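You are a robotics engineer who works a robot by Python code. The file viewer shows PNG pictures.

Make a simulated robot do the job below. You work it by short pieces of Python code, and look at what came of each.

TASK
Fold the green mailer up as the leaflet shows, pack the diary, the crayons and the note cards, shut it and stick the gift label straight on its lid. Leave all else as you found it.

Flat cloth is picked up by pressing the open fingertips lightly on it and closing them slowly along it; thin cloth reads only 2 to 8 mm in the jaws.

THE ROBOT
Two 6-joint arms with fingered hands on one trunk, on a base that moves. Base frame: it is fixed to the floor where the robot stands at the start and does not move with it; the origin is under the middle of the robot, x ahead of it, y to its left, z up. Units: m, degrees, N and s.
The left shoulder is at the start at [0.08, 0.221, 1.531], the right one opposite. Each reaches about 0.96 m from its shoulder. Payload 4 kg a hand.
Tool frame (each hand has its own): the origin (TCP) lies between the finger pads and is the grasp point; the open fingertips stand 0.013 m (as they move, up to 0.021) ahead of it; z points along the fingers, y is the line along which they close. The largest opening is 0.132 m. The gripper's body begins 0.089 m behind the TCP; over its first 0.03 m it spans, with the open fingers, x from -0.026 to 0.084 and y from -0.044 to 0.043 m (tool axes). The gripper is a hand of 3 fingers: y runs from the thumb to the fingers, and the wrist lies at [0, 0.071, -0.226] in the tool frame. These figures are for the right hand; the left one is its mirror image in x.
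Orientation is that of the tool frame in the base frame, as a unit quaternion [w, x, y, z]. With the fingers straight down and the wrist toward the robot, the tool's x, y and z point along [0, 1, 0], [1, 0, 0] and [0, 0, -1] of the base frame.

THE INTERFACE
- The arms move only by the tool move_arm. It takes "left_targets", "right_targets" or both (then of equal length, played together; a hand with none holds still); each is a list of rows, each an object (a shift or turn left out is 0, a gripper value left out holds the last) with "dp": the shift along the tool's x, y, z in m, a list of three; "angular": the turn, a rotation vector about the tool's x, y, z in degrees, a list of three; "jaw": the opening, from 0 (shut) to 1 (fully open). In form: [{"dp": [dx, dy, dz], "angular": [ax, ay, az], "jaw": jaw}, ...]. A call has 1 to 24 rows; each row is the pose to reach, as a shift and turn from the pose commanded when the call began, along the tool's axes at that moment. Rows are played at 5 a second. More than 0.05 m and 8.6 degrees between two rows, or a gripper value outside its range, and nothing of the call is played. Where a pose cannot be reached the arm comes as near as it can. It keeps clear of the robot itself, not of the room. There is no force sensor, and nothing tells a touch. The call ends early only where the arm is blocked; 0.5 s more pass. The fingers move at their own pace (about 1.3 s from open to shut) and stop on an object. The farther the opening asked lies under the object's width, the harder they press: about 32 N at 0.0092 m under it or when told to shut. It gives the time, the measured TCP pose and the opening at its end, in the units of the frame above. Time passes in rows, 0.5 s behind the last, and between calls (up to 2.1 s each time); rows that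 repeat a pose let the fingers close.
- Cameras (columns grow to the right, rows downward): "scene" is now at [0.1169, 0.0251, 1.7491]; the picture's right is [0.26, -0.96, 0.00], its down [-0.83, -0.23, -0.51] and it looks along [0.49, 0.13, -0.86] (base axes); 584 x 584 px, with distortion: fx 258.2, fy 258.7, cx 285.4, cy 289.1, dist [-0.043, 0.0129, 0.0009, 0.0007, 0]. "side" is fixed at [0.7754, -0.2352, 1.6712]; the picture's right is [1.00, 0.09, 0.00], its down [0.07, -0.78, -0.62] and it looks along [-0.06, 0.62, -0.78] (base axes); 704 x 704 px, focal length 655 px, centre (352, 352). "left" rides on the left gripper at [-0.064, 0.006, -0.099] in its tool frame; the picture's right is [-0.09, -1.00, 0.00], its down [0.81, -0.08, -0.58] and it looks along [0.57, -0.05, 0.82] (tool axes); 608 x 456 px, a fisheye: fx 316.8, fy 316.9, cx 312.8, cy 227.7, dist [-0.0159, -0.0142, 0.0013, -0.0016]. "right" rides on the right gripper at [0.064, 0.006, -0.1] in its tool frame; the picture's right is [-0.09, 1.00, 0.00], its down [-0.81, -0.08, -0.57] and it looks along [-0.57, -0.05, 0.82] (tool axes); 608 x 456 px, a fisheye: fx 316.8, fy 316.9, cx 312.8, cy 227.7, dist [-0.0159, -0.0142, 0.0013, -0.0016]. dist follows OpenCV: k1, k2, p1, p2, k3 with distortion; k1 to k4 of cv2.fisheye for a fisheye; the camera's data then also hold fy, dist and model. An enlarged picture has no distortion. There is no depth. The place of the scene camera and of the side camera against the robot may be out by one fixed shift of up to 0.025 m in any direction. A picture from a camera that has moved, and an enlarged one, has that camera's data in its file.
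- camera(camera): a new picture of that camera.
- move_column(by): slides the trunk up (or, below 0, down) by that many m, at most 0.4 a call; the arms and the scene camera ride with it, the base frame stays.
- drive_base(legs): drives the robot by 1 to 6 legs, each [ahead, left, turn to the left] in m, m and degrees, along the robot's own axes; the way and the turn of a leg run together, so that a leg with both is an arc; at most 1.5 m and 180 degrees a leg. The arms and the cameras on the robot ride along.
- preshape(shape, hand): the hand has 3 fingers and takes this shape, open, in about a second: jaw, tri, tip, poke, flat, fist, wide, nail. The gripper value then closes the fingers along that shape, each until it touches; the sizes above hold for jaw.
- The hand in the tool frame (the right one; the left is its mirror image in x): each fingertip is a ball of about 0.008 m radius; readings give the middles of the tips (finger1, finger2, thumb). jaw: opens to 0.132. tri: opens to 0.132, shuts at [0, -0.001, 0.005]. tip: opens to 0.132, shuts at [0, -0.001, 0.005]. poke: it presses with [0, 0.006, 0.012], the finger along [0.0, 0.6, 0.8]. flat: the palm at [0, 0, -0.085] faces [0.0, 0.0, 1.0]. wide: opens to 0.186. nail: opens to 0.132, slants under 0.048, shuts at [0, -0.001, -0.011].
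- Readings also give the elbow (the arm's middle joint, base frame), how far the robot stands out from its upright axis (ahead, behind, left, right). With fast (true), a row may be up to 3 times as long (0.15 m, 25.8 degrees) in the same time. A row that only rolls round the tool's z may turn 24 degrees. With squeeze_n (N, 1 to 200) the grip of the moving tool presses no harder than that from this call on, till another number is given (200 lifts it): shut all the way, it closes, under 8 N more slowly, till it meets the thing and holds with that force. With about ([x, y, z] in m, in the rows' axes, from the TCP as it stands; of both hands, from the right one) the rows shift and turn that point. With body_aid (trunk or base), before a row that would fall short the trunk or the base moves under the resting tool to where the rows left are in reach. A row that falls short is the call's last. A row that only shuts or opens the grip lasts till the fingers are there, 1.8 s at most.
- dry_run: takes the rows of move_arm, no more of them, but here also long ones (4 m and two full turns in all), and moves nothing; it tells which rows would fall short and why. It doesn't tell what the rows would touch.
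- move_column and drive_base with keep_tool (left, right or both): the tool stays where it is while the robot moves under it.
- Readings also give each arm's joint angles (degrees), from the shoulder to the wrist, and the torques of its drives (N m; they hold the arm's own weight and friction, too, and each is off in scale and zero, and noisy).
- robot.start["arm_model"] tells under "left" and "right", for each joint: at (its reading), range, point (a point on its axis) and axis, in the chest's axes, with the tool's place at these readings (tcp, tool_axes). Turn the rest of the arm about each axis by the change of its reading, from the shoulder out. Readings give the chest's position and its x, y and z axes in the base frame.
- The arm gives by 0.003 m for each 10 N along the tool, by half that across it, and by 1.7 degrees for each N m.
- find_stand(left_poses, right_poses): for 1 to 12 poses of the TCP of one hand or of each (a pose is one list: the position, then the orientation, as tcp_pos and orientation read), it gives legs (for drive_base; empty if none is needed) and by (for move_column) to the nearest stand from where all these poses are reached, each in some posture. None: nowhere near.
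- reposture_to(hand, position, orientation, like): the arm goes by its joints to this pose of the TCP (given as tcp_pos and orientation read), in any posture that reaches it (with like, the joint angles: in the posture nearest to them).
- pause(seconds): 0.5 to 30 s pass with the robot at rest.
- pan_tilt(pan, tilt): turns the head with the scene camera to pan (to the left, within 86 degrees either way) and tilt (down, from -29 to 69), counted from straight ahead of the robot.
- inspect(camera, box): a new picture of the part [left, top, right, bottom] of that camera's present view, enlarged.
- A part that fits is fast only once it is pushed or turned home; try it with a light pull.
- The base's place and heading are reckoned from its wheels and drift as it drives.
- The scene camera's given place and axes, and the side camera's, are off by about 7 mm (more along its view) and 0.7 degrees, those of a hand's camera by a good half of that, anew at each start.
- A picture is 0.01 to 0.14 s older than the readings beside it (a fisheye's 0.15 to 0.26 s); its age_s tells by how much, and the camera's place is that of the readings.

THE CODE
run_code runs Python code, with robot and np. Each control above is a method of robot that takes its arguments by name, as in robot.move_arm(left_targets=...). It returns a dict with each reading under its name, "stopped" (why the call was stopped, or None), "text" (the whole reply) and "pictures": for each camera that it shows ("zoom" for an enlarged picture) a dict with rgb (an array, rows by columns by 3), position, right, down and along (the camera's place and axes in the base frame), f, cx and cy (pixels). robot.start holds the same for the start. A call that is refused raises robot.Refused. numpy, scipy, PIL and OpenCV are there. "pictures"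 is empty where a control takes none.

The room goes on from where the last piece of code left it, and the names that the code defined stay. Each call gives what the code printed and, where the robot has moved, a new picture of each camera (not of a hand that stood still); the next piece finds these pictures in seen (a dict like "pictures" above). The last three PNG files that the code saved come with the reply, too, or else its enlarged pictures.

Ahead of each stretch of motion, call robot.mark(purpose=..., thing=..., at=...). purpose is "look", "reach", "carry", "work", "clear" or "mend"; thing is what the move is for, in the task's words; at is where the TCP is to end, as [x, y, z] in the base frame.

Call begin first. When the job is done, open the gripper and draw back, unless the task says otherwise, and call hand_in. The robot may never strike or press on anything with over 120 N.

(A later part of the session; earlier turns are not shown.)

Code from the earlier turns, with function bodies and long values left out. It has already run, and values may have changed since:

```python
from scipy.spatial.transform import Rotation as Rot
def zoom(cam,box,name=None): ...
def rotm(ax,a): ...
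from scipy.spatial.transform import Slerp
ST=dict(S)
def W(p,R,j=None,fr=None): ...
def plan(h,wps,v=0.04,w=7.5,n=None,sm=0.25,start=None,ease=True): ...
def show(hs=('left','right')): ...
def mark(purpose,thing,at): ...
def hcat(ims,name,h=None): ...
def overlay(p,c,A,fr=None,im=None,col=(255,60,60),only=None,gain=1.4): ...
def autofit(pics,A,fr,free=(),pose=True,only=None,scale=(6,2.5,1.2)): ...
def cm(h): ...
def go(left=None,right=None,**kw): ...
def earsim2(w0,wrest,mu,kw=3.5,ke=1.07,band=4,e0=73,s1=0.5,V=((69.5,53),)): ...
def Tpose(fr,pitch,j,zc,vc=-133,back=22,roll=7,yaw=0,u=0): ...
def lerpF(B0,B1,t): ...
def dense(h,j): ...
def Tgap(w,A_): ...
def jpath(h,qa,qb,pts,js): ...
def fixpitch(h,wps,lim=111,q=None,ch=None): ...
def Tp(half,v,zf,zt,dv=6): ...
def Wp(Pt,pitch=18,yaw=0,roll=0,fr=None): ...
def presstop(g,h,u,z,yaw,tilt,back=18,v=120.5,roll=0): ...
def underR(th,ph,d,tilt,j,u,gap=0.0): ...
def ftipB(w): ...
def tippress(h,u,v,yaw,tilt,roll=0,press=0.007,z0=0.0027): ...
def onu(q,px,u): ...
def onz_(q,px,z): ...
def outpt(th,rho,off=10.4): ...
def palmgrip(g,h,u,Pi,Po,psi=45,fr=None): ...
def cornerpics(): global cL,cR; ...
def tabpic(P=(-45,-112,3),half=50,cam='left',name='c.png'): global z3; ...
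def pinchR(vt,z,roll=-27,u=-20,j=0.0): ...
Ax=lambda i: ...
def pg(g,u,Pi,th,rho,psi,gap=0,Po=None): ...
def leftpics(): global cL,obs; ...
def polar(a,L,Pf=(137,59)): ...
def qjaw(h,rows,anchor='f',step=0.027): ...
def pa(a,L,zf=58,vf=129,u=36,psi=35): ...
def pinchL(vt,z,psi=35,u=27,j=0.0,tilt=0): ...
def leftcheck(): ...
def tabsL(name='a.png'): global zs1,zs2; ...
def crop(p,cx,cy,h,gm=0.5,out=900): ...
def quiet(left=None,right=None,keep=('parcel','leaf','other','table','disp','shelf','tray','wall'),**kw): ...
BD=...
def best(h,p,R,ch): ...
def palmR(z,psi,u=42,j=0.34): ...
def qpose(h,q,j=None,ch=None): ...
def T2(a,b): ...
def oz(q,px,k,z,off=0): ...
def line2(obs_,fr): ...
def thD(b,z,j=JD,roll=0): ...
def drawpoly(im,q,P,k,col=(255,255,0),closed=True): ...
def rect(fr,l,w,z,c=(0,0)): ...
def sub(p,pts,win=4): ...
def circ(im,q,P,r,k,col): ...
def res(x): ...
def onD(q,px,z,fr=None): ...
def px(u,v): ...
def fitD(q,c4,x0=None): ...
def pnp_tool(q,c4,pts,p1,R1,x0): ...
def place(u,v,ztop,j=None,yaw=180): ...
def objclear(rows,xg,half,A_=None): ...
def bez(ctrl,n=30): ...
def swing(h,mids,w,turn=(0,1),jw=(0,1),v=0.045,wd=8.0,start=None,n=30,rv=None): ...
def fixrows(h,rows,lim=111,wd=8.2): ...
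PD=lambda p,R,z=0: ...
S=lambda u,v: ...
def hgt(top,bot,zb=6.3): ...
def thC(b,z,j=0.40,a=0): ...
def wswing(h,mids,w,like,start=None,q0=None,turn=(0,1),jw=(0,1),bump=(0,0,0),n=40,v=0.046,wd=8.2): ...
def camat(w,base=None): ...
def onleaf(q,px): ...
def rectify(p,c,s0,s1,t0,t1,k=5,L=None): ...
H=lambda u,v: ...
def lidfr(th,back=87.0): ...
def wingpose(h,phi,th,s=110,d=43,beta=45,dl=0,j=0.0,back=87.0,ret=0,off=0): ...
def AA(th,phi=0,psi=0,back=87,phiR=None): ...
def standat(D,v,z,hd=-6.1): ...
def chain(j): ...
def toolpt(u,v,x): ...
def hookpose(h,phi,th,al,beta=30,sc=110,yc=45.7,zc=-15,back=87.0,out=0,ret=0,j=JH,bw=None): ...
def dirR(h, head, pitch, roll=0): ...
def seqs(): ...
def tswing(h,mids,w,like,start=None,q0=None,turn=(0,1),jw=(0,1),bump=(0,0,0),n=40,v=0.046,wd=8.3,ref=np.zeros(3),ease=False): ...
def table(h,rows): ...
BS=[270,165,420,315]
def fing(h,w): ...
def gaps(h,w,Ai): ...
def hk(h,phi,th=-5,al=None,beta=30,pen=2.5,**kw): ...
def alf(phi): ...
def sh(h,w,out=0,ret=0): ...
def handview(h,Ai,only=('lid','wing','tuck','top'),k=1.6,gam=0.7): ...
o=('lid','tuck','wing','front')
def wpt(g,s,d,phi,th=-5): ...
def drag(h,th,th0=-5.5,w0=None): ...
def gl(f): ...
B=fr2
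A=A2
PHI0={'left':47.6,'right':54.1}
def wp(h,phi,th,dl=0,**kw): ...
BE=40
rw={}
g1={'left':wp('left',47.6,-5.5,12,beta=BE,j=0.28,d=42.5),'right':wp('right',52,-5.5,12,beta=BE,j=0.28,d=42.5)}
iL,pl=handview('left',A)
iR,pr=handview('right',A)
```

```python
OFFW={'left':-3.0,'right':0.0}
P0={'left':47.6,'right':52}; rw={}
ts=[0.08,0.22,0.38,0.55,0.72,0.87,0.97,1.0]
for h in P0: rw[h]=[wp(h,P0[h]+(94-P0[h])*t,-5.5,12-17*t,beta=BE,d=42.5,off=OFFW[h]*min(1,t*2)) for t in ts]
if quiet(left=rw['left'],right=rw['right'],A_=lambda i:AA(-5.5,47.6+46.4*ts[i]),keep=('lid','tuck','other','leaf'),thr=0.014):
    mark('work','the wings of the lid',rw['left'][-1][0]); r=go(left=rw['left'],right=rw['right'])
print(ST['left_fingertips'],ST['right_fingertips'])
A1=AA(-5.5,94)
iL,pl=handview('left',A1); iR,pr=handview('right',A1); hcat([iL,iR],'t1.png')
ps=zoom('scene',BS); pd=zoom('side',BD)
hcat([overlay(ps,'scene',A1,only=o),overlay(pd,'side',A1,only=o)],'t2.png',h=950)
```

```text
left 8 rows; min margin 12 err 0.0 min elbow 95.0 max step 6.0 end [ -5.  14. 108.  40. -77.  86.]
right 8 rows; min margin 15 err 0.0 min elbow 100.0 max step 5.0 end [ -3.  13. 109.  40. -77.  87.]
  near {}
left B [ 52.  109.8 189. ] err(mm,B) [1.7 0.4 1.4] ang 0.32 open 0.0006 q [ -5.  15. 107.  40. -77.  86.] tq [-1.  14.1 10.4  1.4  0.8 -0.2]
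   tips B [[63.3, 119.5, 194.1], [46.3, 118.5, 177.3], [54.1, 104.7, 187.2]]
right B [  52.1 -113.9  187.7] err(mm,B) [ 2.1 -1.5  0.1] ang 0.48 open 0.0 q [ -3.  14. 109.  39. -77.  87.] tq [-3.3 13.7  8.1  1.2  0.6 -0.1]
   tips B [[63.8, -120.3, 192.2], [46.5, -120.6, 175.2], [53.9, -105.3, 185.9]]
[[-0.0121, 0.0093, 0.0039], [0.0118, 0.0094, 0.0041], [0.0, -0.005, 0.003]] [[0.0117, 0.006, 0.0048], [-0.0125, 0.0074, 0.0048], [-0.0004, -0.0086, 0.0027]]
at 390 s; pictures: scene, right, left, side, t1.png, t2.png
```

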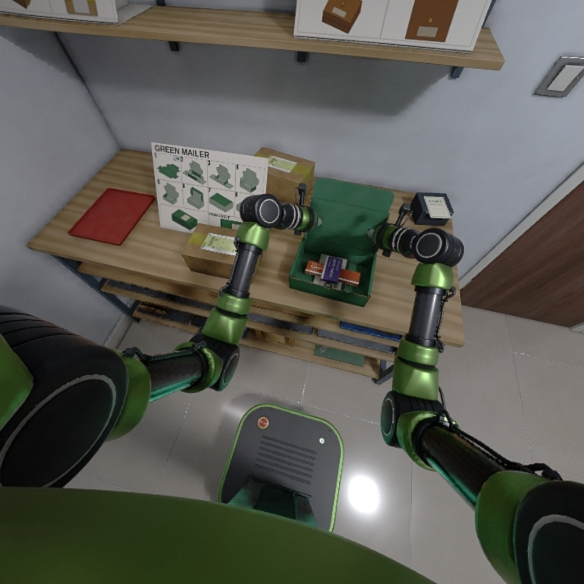

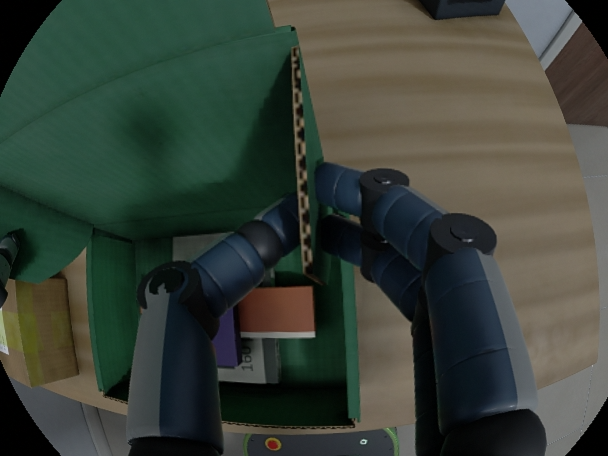

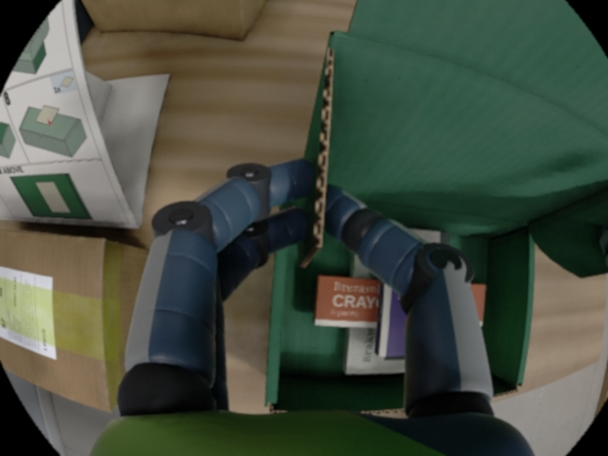

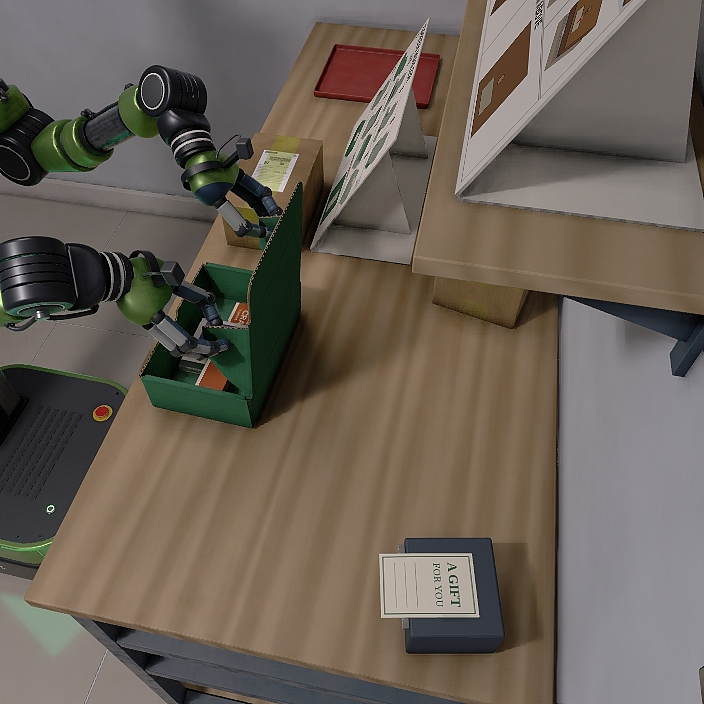

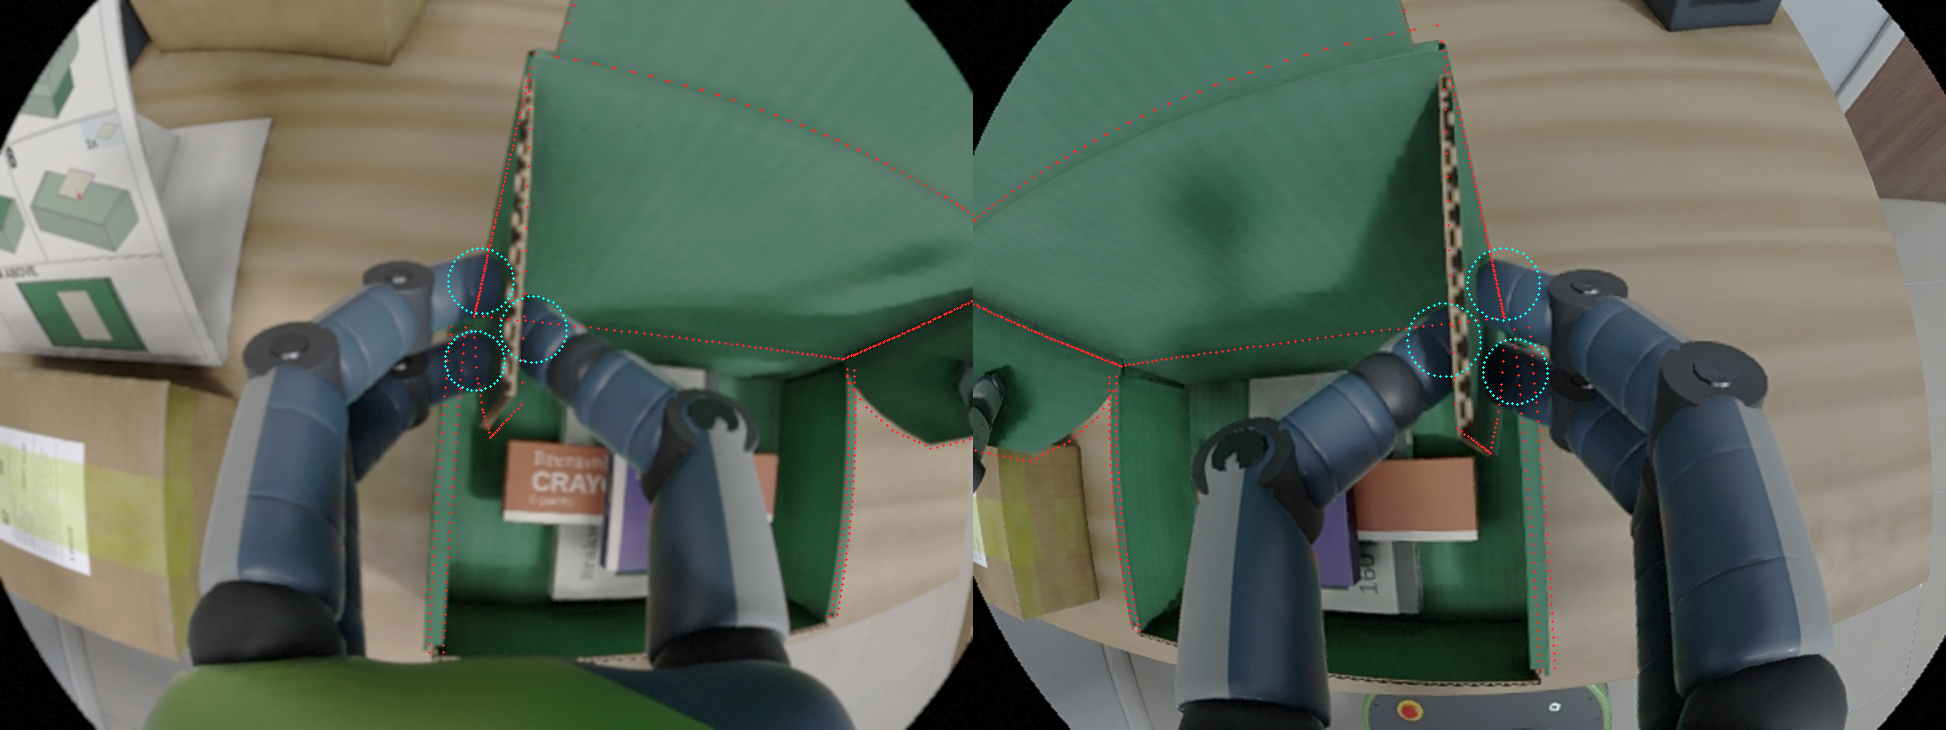

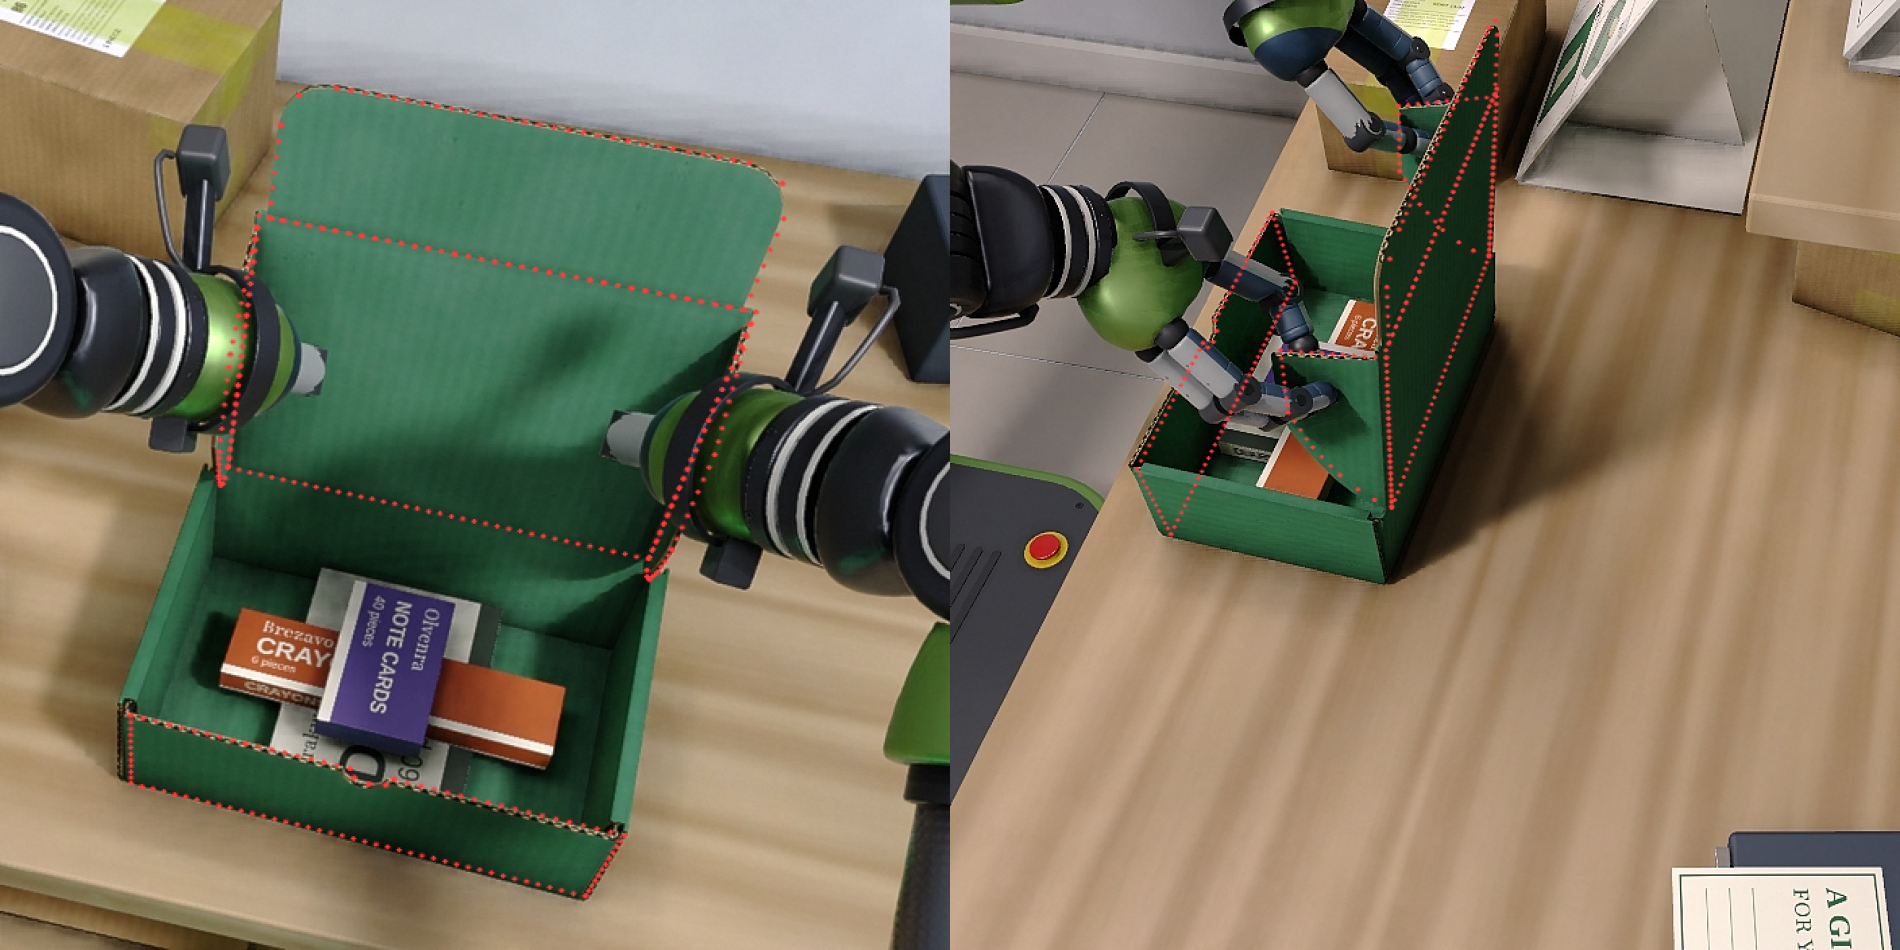

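```python
A=AA(-5.5,93)
fr2,_=autofit([(ps,'scene')],A,B,only=('base','front','side','lid','tuck','top')); B=fr2
def hingerot(h,w,dth,out=0,back=87):
    g=1 if h=='left' else -1; Hh=B.P(lidfr(0,back)[0]/1000); Rr=rotm(B.R@np.array([0,-1.,0]),np.radians(dth))
    return [Hh+Rr@(w[0]-Hh)+B.R@np.array([0,g*out/1000,0]),Rr@w[1],w[2]]
THS=[-4,-0.5,4,9.5,15.5,21.5,27.5,32.5,36.5,39]
w0={h:cm(h) for h in P0}; rw={h:[hingerot(h,w0[h],t+5.5,out=np.interp(t,[-5,20,39],[0,0,2.0])) for t in THS] for h in P0}
table('left',rw['left'])
if quiet(left=rw['left'],right=rw['right'],A_=lambda i:AA(THS[i],92),keep=('lid','tuck','other','leaf','front','side','inner','table'),thr=0.016):
    mark('work','the lid',rw['left'][-1][0]); r=go(left=rw['left'],right=rw['right'])
print(ST['left_fingertips'],ST['right_fingertips'])
A1=AA(39,90)
iL,pl=handview('left',A1); iR,pr=handview('right',A1); hcat([iL,iR],'t1.png')
ps=zoom('scene',BS); pd=zoom('side',BD)
hcat([overlay(ps,'scene',A1,only=o),overlay(pd,'side',A1,only=o)],'t2.png',h=950)
```

```text
fit [0.5122 0.4171 0.8012] -8.14 {} inl 0.62
[ 47. 109. 187.] [ -5.  13. 108.  41. -75.  85.] 46 0.0
[ 41. 109. 184.] [ -5.  10. 110.  41. -72.  81.] 50 0.0
[ 32. 109. 180.] [ -5.   6. 112.  43. -67.  77.] 54 0.0
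[ 23. 109. 175.] [ -5.   2. 113.  45. -60.  70.] 60 0.0
[ 13. 109. 168.] [ -6.  -2. 113.  50. -53.  61.] 66 0.0
[  4. 109. 160.] [ -6.  -6. 111.  57. -47.  49.] 72 0.0
[ -4. 109. 151.] [ -6.  -8. 108.  67. -41.  35.] 78 0.0
[-10. 110. 142.] [ -6. -10. 105.  77. -38.  21.] 83 0.0
[-15. 110. 136.] [ -6. -10. 102.  87. -37.   8.] 87 0.0
[-17. 111. 131.] [ -6. -11. 100.  93. -37.   0.] 89 0.0
left 10 rows; min margin 34 err 0.0 min elbow 100.0 max step 14.0 end [ -6. -11. 100.  93. -37.   0.]
right 10 rows; min margin 33 err 0.0 min elbow 102.0 max step 14.0 end [ -5. -12. 102.  91. -35.   1.]
  near {}
left B [-18.  109.5 132.9] err(mm,B) [-0.7 -1.1  1.8] ang 0.14 open 0.0003 q [ -6. -10. 100.  93. -37.   0.] tq [ 1.6  5.4 10.   0.6 -0.4  0.1]
   tips B [[-13.2, 118.8, 144.7], [-13.9, 118.1, 120.5], [-15.1, 104.4, 133.1]]
right B [ -15.6 -115.8  135.2] err(mm,B) [-0.2 -0.5  2.2] ang 0.3 open 0.0 q [ -5. -12. 101.  92. -35.   1.] tq [-1.2  5.2  7.5  0.2 -0.3  0. ]
   tips B [[-9.9, -120.7, 147.0], [-11.1, -119.9, 122.4], [-12.4, -106.6, 136.3]]
[[-0.0124, 0.0088, 0.0044], [0.0118, 0.0094, 0.0041], [0.0, -0.005, 0.003]] [[0.0121, 0.0047, 0.0053], [-0.0126, 0.0048, 0.0046], [0.0008, -0.0091, 0.0035]]
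at 393 s; pictures: scene, right, left, side, t1.png, t2.png
```

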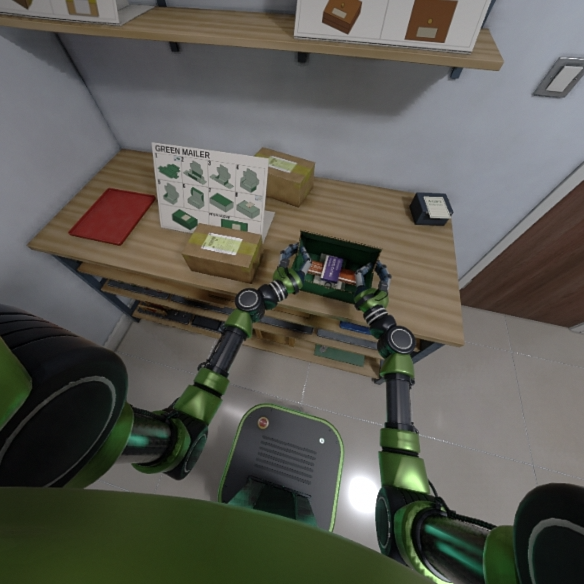

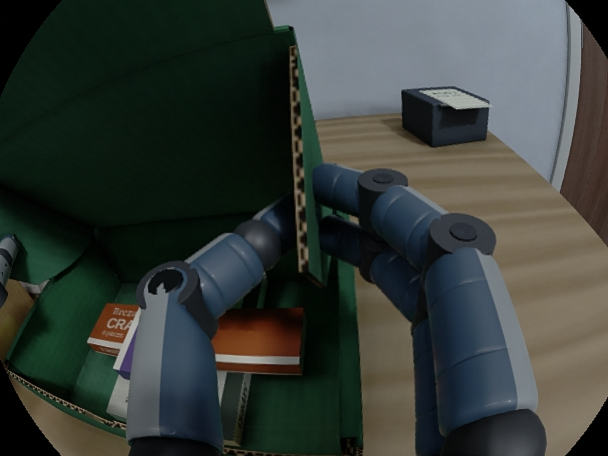

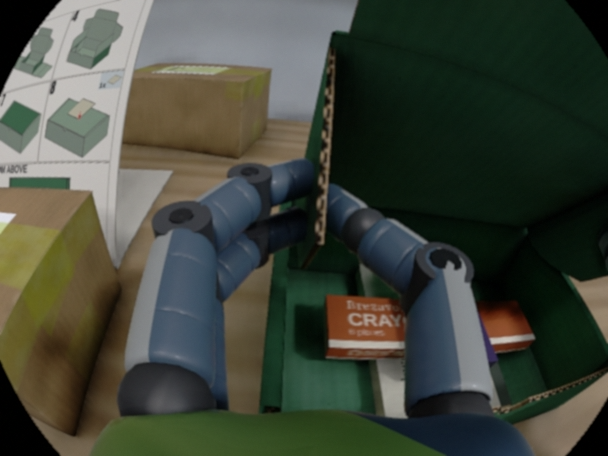

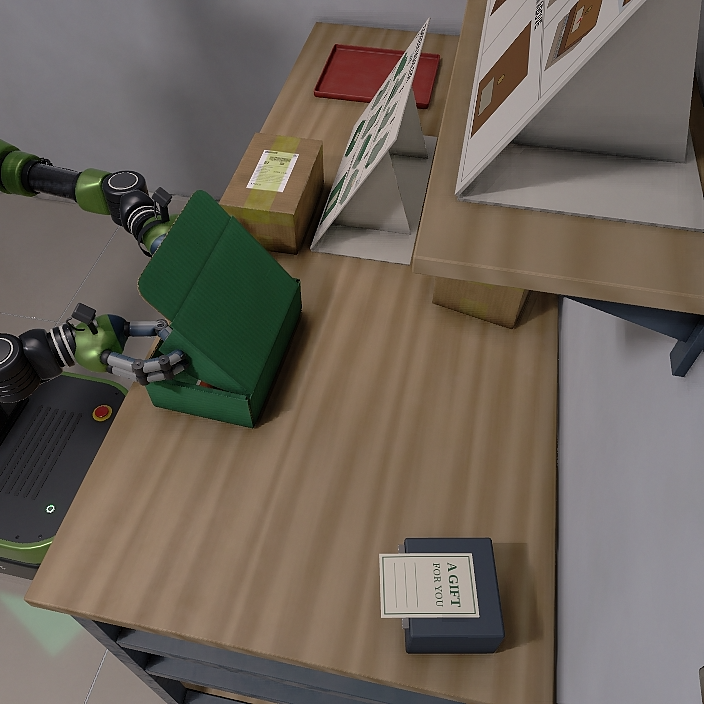

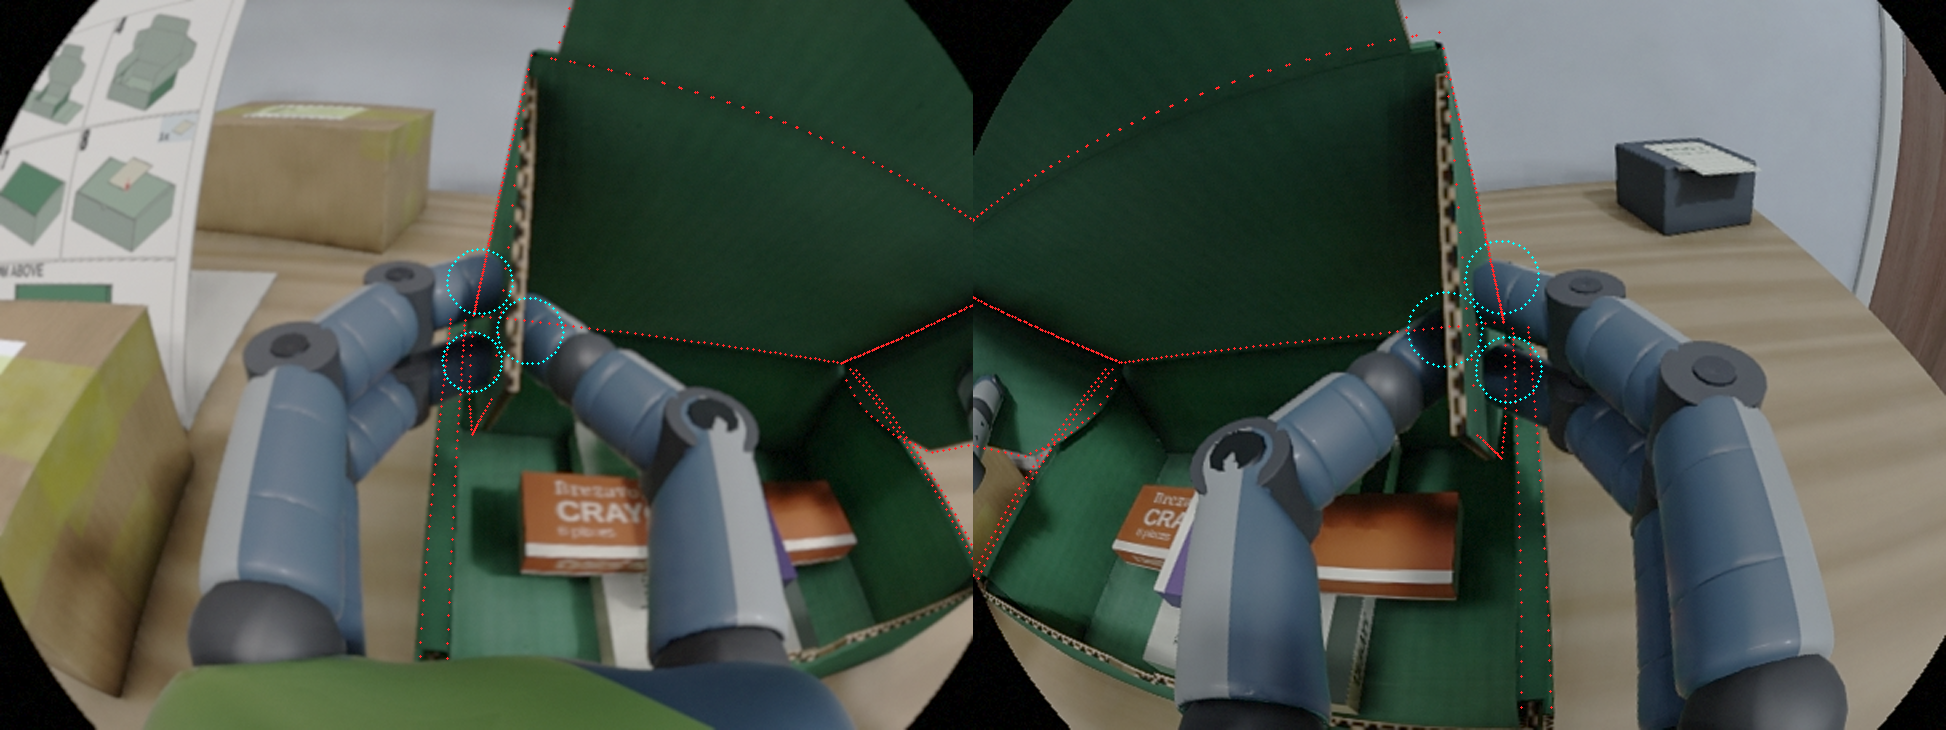

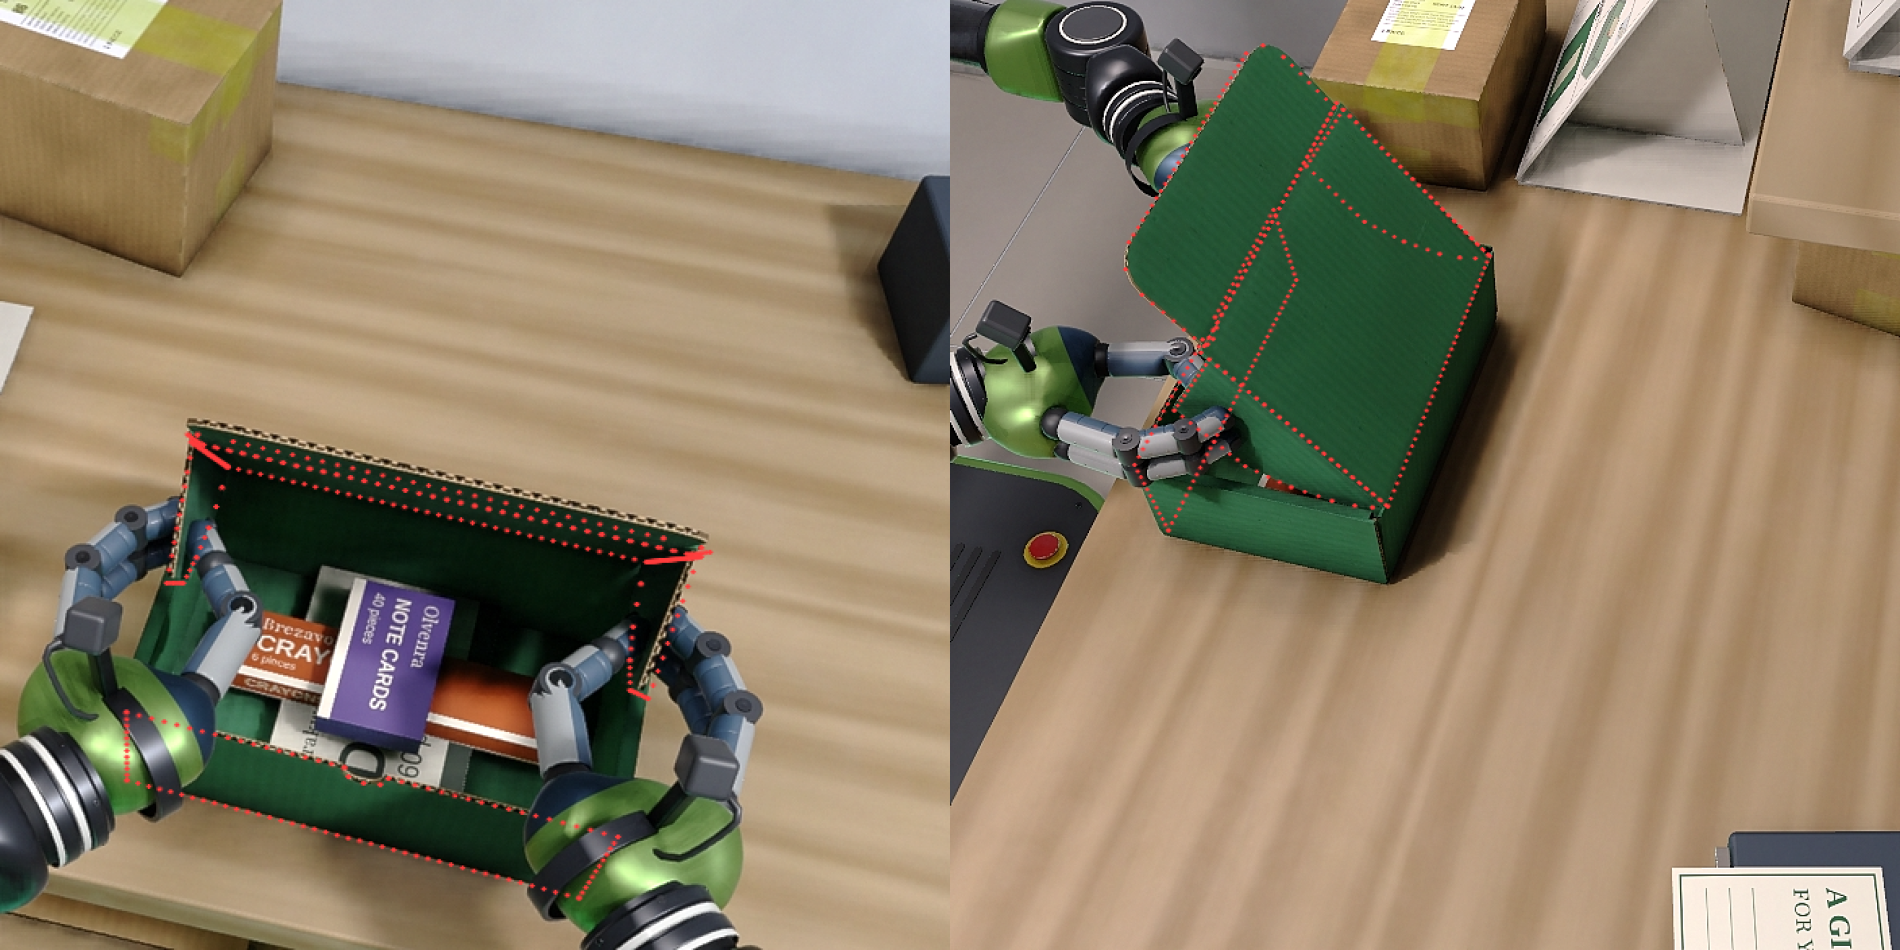

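```python
A=AA(38,92)
fr2,A2=autofit([(ps,'scene'),(pd,'side')],A,B,free=('lid','tuck'),pose=False,only=('lid','tuck'))
fr3,_=autofit([(ps,'scene')],A2,B,only=('base','front','side','top'))
LF=np.array([0.012,0.008,0.005])
def tuckpt(th,psi,a,off=9.4,back=87):
    Hh,es,en=lidfr(th,back); p=np.radians(psi); et=np.cos(p)*es+np.sin(p)*en; nt=np.sin(p)*es-np.cos(p)*en
    return Hh+159.5*es+a*et+off*nt
def tk(th,psi,pen=0,v=0,head=-15,pitch=None,back=87,a=None,lift=0):
    t=th+psi; pitch=np.interp(t,[85,170],[3,16]) if pitch is None else pitch
    if t<86: E=tuckpt(th,psi,69.5,1.4,back); C=E+np.array([10,0,8.5-0.5-pen])
    else: C=tuckpt(th,psi,np.interp(t,[86,171],[59.5,46]) if a is None else a,9.4-pen,back)
    R=dirR('left',head,pitch); C=C+[0,v,lift]
    return W(C/1000-R@LF,R,0.0)
for psi in (0,15,30,45,50,65,80): print(psi,(B.inv(tk(38,psi)[0]+tk(38,psi)[1]@LF)*1000).round(1))
c=cm('left'); op=[c[0],c[1],0.2]; z_=c[1][:,2]
wA=tk(38,0,lift=10); 
w1=[c[0]-z_*0.034,c[1],0.2]; w2=[B.P([-0.092,0.085,0.175]),wA[1],0.1]; w3=[B.P([-0.095,0.03,0.278]),wA[1],0.0]; w4=[wA[0]+B.R@np.array([-0.01,0.003,0.004]),wA[1],0]
rL=[op]+plan('left',[w1,w2,w3,w4,wA],start=op,v=0.03)
table('left',rL); quiet(left=rL,keep=('',),thr=0.015)
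```

```text
fit [0.5122 0.4171 0.8012] -8.14 {'lid': np.float64(39.3), 'tuck': np.float64(6.3)} inl 0.67
fit [0.514  0.4255 0.8012] -8.06 {} inl 0.59
0 [-44.4  -0.  266.1]
15 [-57.4   0.  253.4]
30 [-66.7  -0.  237.8]
45 [-71.6   0.  220.3]
50 [-71.6   0.  213.9]
65 [-70.2  -0.  198.9]
80 [-65.2   0.  185.2]
[-17. 111. 131.] [ -6. -10. 100.  93. -37.   0.] 89 0.2
[-26. 111. 131.] [ -6. -12. 101.  93. -37.  -0.] 89 0.2
[-50. 111. 132.] [ -6. -15. 104.  94. -37.  -0.] 89 0.2
[-70.  99. 151.] [ -4. -17. 110.  87. -46.   6.] 88 0.15
[-89.  87. 171.] [ -2. -19. 115.  83. -55.  12.] 87 0.11
[-93.  73. 197.] [ -4. -19. 119.  79. -54.  17.] 87 0.08
[-93.  59. 223.] [ -7. -18. 123.  75. -53.  24.] 87 0.05
[-94.  45. 250.] [-10. -17. 127.  69. -51.  30.] 87 0.03
[-94.  31. 276.] [-13. -15. 130.  64. -51.  38.] 87 0.0
[-76.  11. 286.] [-16. -11. 129.  59. -49.  42.] 87 0.0
[-58.  -4. 291.] [-18.  -8. 126.  57. -48.  45.] 87 0.0
[-51.  -7. 288.] [-18.  -7. 125.  57. -48.  44.] 87 0.0
left 12 rows; min margin 17 err 0.0 min elbow 100.0 max step 9.0 end [-18.  -7. 125.  57. -48.  44.]
  near {'l:ftip/wingL': (7, 3), 'l:ttip/wingL': (14, 2), 'l:ftip/tuck': (12, 9), 'l:fing/tuck': (9, 11)}
at 393 s; pictures: scene, side
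```

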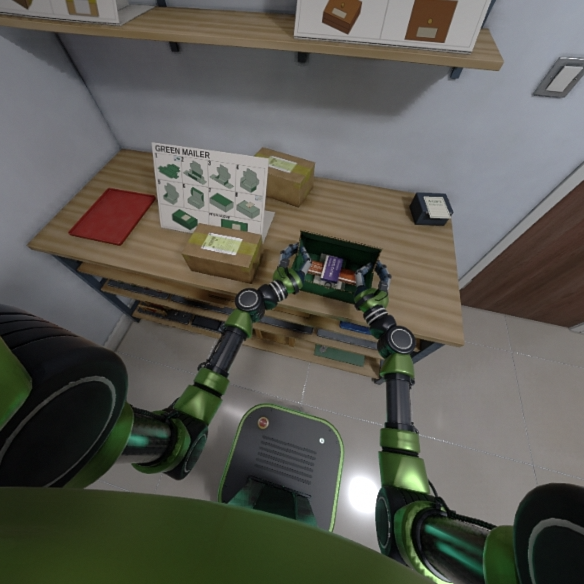

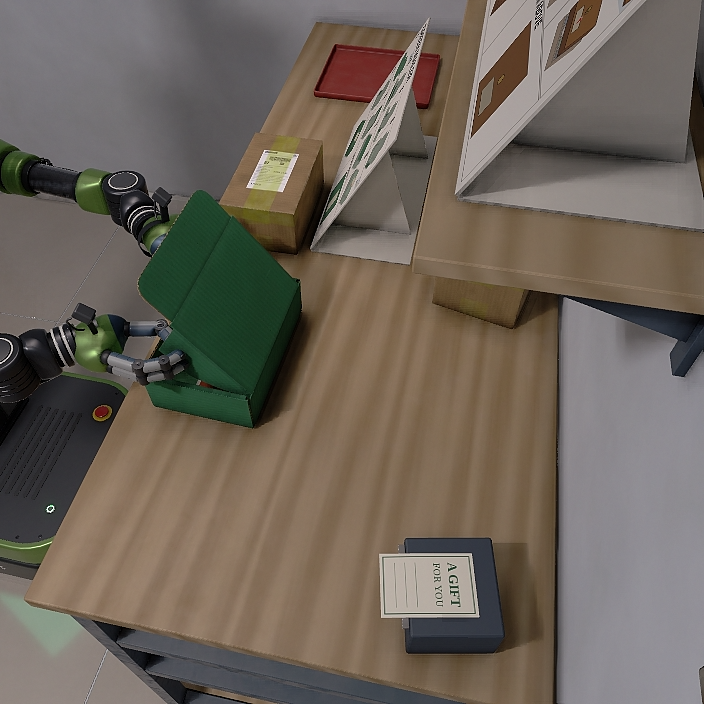

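```python
A=A2; wA=tk(36.5,6,lift=10)
w1=[c[0]-z_*0.042,c[1],0.2]; w2=[B.P([-0.098,0.092,0.175]),wA[1],0.1]; w3=[B.P([-0.098,0.03,0.278]),wA[1],0.0]; w4=[wA[0]+B.R@np.array([-0.01,0.003,0.004]),wA[1],0]
rL=[op]+plan('left',[w1,w2,w3,w4,wA],start=op,v=0.032)
if quiet(left=rL,keep=('',),thr=0.015):
    mark('reach','the tuck flap of the lid',rL[-1][0]); r=go(left=rL)
iL,pl=handview('left',A); iR,pr=handview('right',A); hcat([iL,iR],'t1.png')
ps=zoom('scene',BS); pd=zoom('side',BD)
hcat([overlay(ps,'scene',A,only=o),overlay(pd,'side',A,only=o)],'t2.png',h=950); show(['right'])
```

```text
left 11 rows; min margin 17 err 0.0 min elbow 100.0 max step 11.0 end [-18.  -7. 125.  57. -48.  44.]
  near {'l:ttip/wingL': (14, 1), 'l:ftip/wingL': (8, 0), 'l:fing/tuck': (9, 10), 'l:ftip/tuck': (12, 9)}
left B [-49.9  -6.5 289. ] err(mm,B) [1.7 0.1 1.6] ang 0.28 open 0.0 q [-18.  -6. 124.  57. -48.  44.] tq [ 2.8  7.1  9.5  0.6  0.5 -0.2]
   tips B [[-46.4, -7.0, 301.1], [-47.3, -6.2, 276.1], [-50.0, -6.6, 289.0]]
right B [ -15.1 -115.8  135.2] err(mm,B) [ 0.3 -0.5  2.2] ang 0.3 open 0.0003 q [ -5. -12. 101.  92. -35.   1.] tq [-1.3  4.6  7.3  0.2 -0.3  0.1]
   tips B [[-9.4, -120.7, 147.0], [-10.6, -120.0, 122.4], [-11.9, -106.6, 136.3]]
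at 396 s; pictures: scene, left, side, t1.png, t2.png
```

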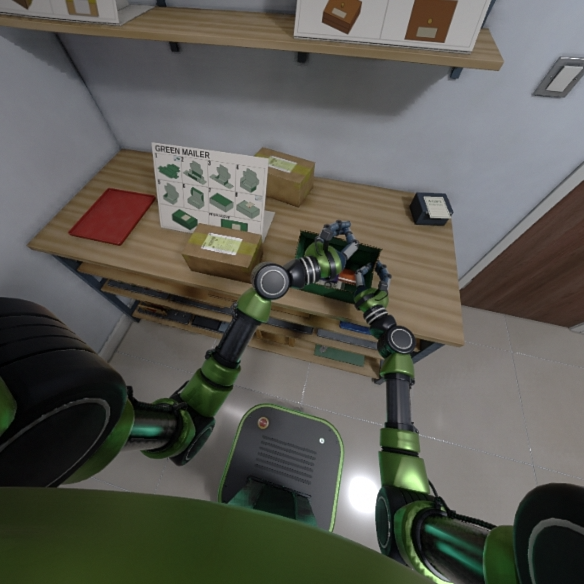

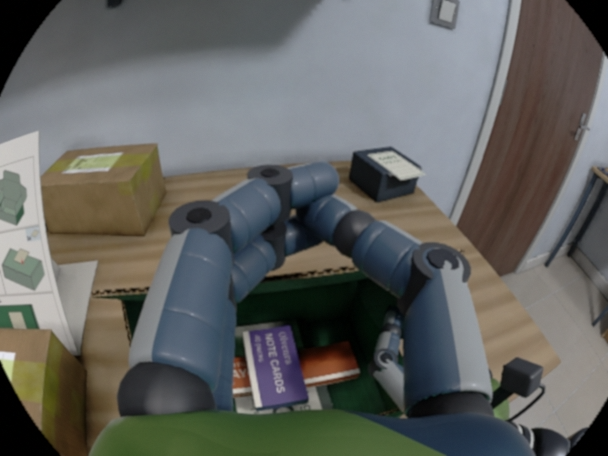

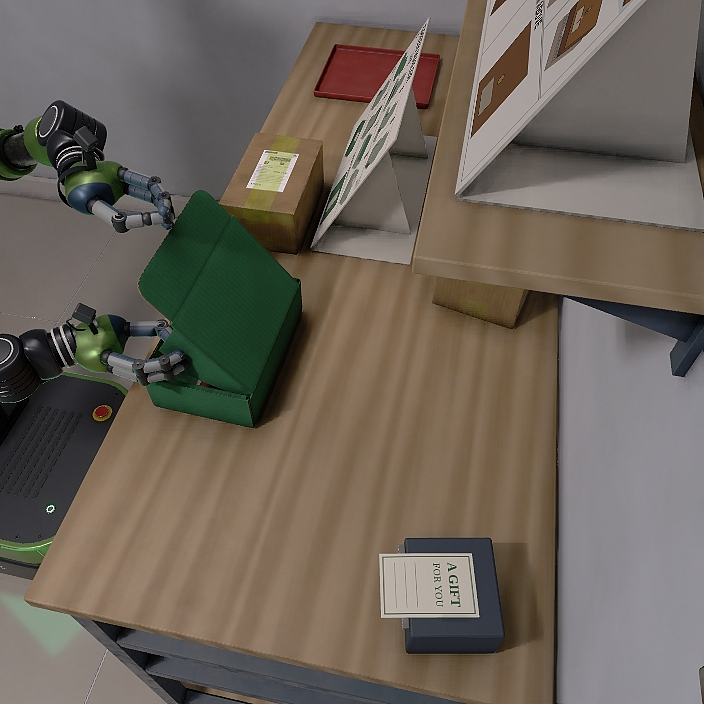

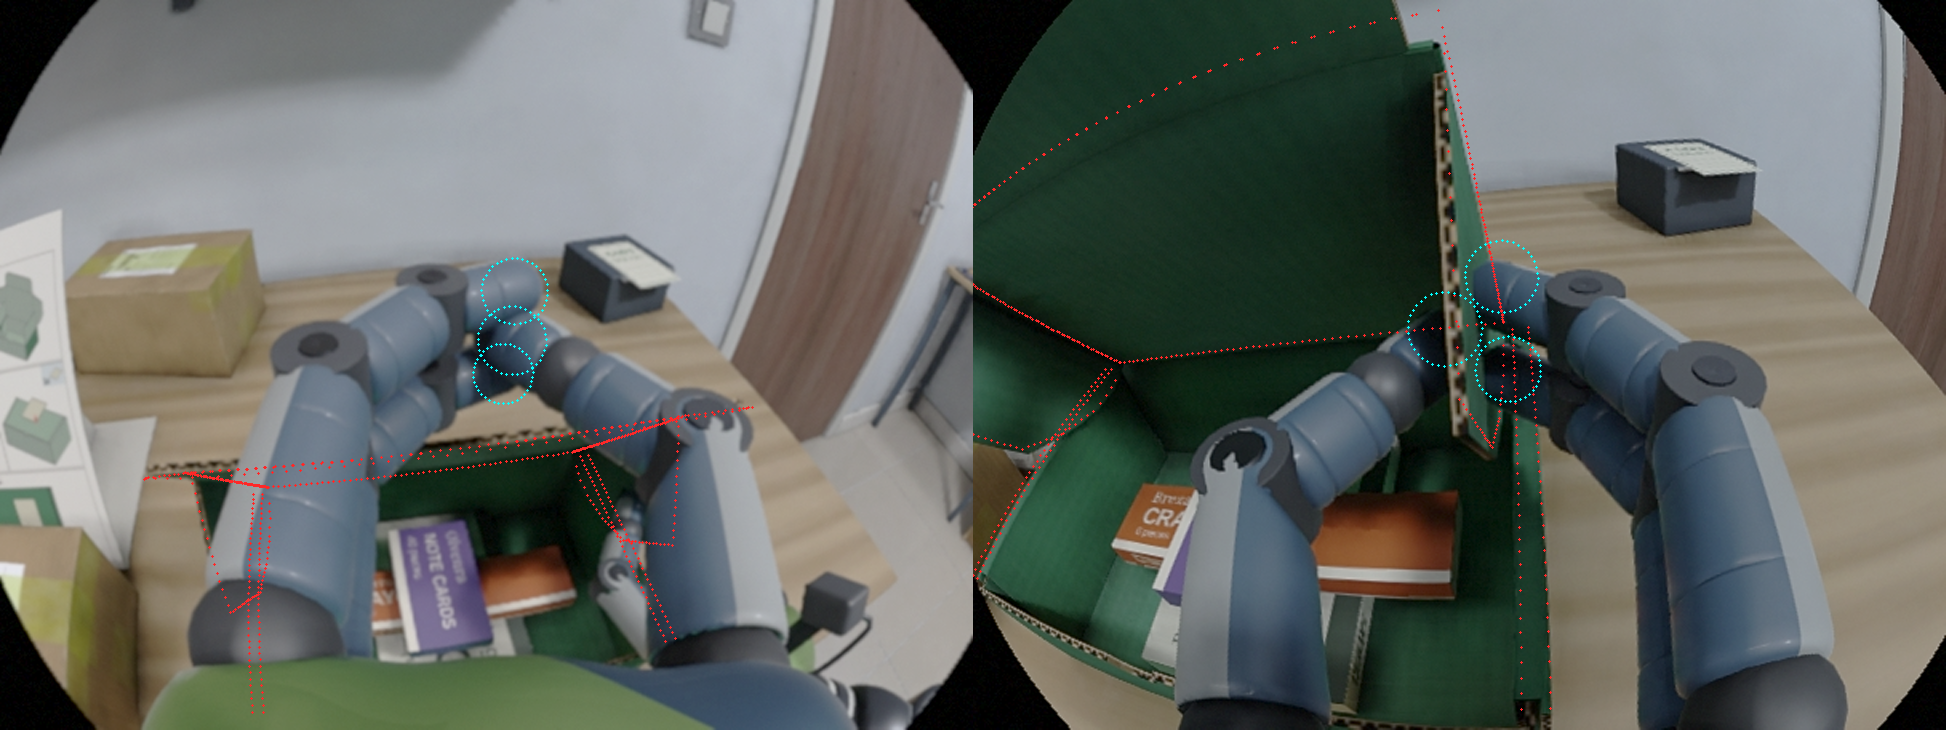

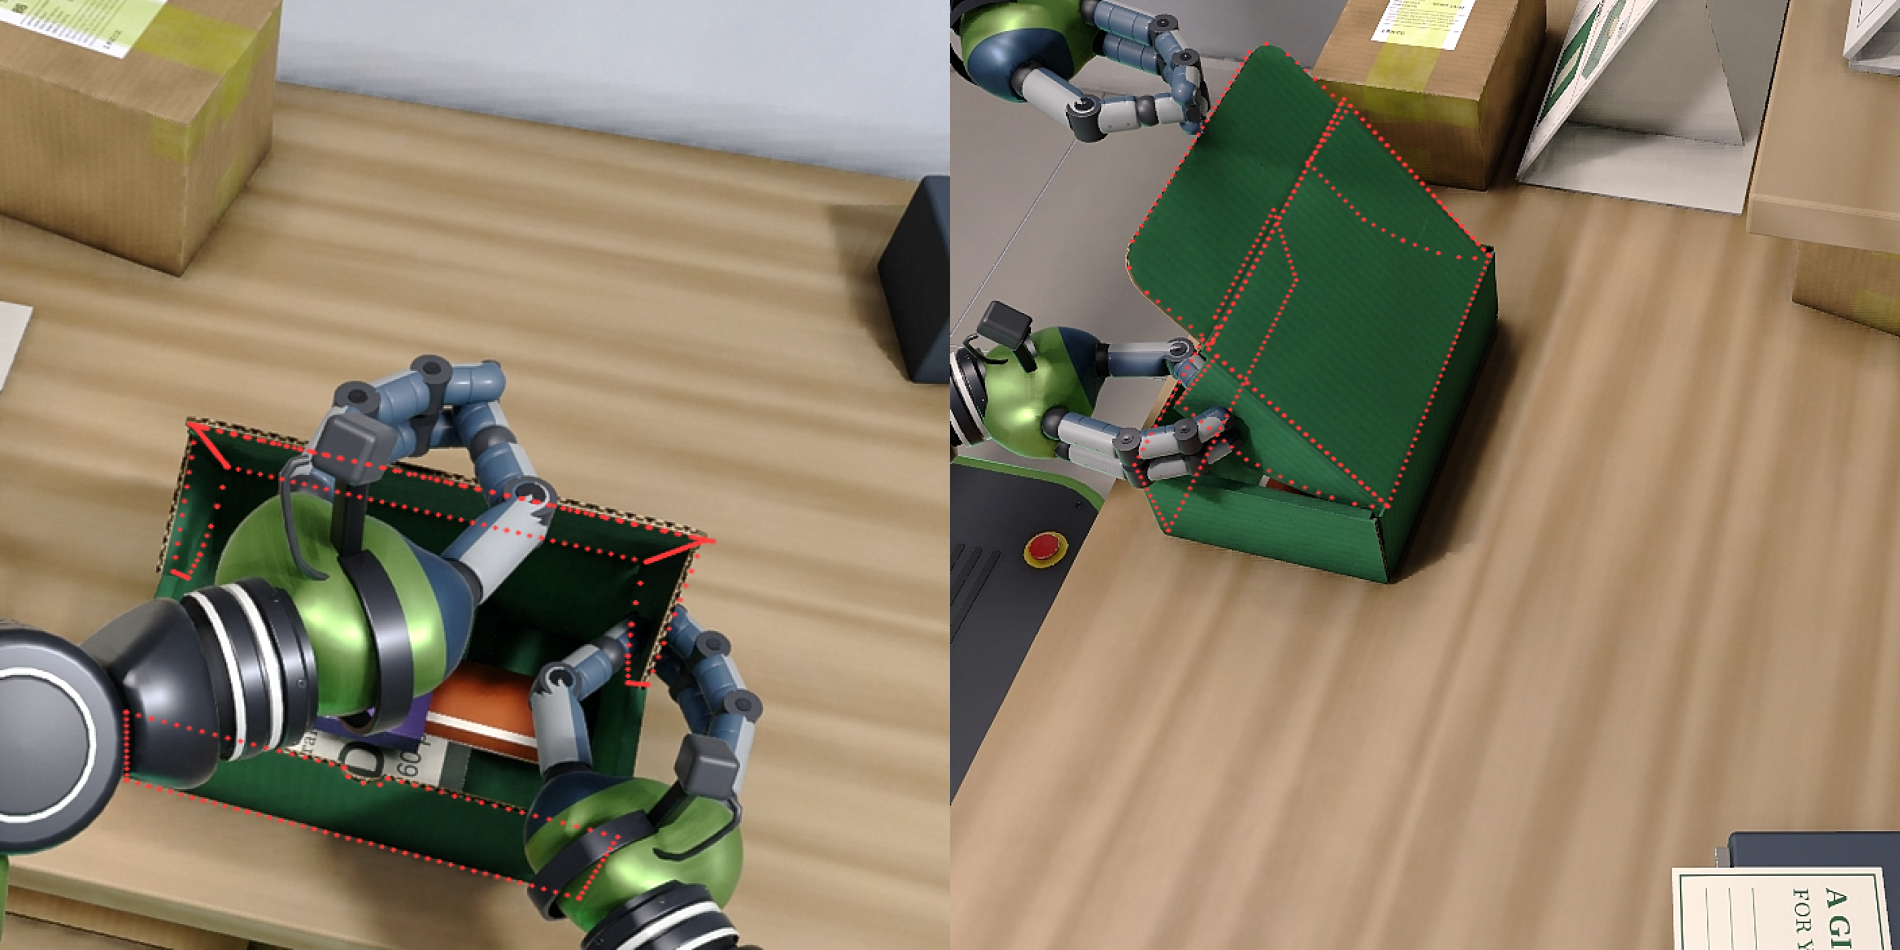

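```python
LF=np.array([0.012,0.002,0.005])
def tk(th,psi,pen=0,v=0,head=-15,pitch=None,back=87,a=None,lift=0):
    t=th+psi; pitch=np.interp(t,[85,170],[3,16]) if pitch is None else pitch
    if t<86: E=tuckpt(th,psi,69.5,1.4,back); C=E+np.array([12.5,0,8.5-0.5-pen])
    else: C=tuckpt(th,psi,np.interp(t,[86,171],[57,44]) if a is None else a,9.4-pen,back)
    R=dirR('left',head,pitch); C=C+[0,v,lift]
    return W(C/1000-R@LF,R,0.0)
PS=[2,10,20,30,40,50,60,69,76,80]
rL=[tk(38.5,p_,pen=min(1.5,p_/30)) for p_ in PS]
if quiet(left=rL,A_=lambda i:AA(38.5,90,PS[i]),keep=('',),thr=0.015):
    mark('work','the tuck flap of the lid',rL[-1][0]); r=go(left=rL)
A1=AA(38.5,90,79)
iL,pl=handview('left',A1); iR,pr=handview('right',A1); hcat([iL,iR],'t1.png')
ps=zoom('scene',BS); pd=zoom('side',BD)
hcat([overlay(ps,'scene',A1,only=o),overlay(pd,'side',A1,only=o)],'t2.png',h=950); show(['right']); print(ST['left_fingertips'])
```

```text
left 10 rows; min margin 23 err 0.0 min elbow 117.0 max step 3.0 end [-18. -12. 117.  64. -44.  35.]
  near {'l:ttip/tuck': (9, 5), 'l:fing/tuck': (-2, 3), 'l:thumb/tuck': (10, 5), 'l:ftip/tuck': (-2, 6)}
left B [-69.2  -0.6 198.2] err(mm,B) [-2.2  0.5  1.9] ang 0.32 open 0.0 q [-18. -12. 118.  64. -44.  34.] tq [3.5 4.8 6.7 0.4 0.2 0.3]
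   tips B [[-64.7, -1.3, 210.0], [-68.4, -1.0, 186.2], [-69.3, -0.7, 198.2]]
right B [ -12.9 -115.3  132. ] err(mm,B) [ 2.6 -0.  -1. ] ang 0.3 open 0.0003 q [ -5. -12. 101.  92. -35.   0.] tq [-1.8  6.4 10.3  0.4 -0.5 -0.4]
   tips B [[-7.2, -120.2, 143.8], [-8.2, -120.6, 119.4], [-10.6, -107.3, 131.6]]
[[-0.0123, 0.0004, 0.0028], [0.0118, -0.0002, 0.0025], [0.0, -0.0001, -0.0001]]
at 399 s; pictures: scene, left, side, t1.png, t2.png
```

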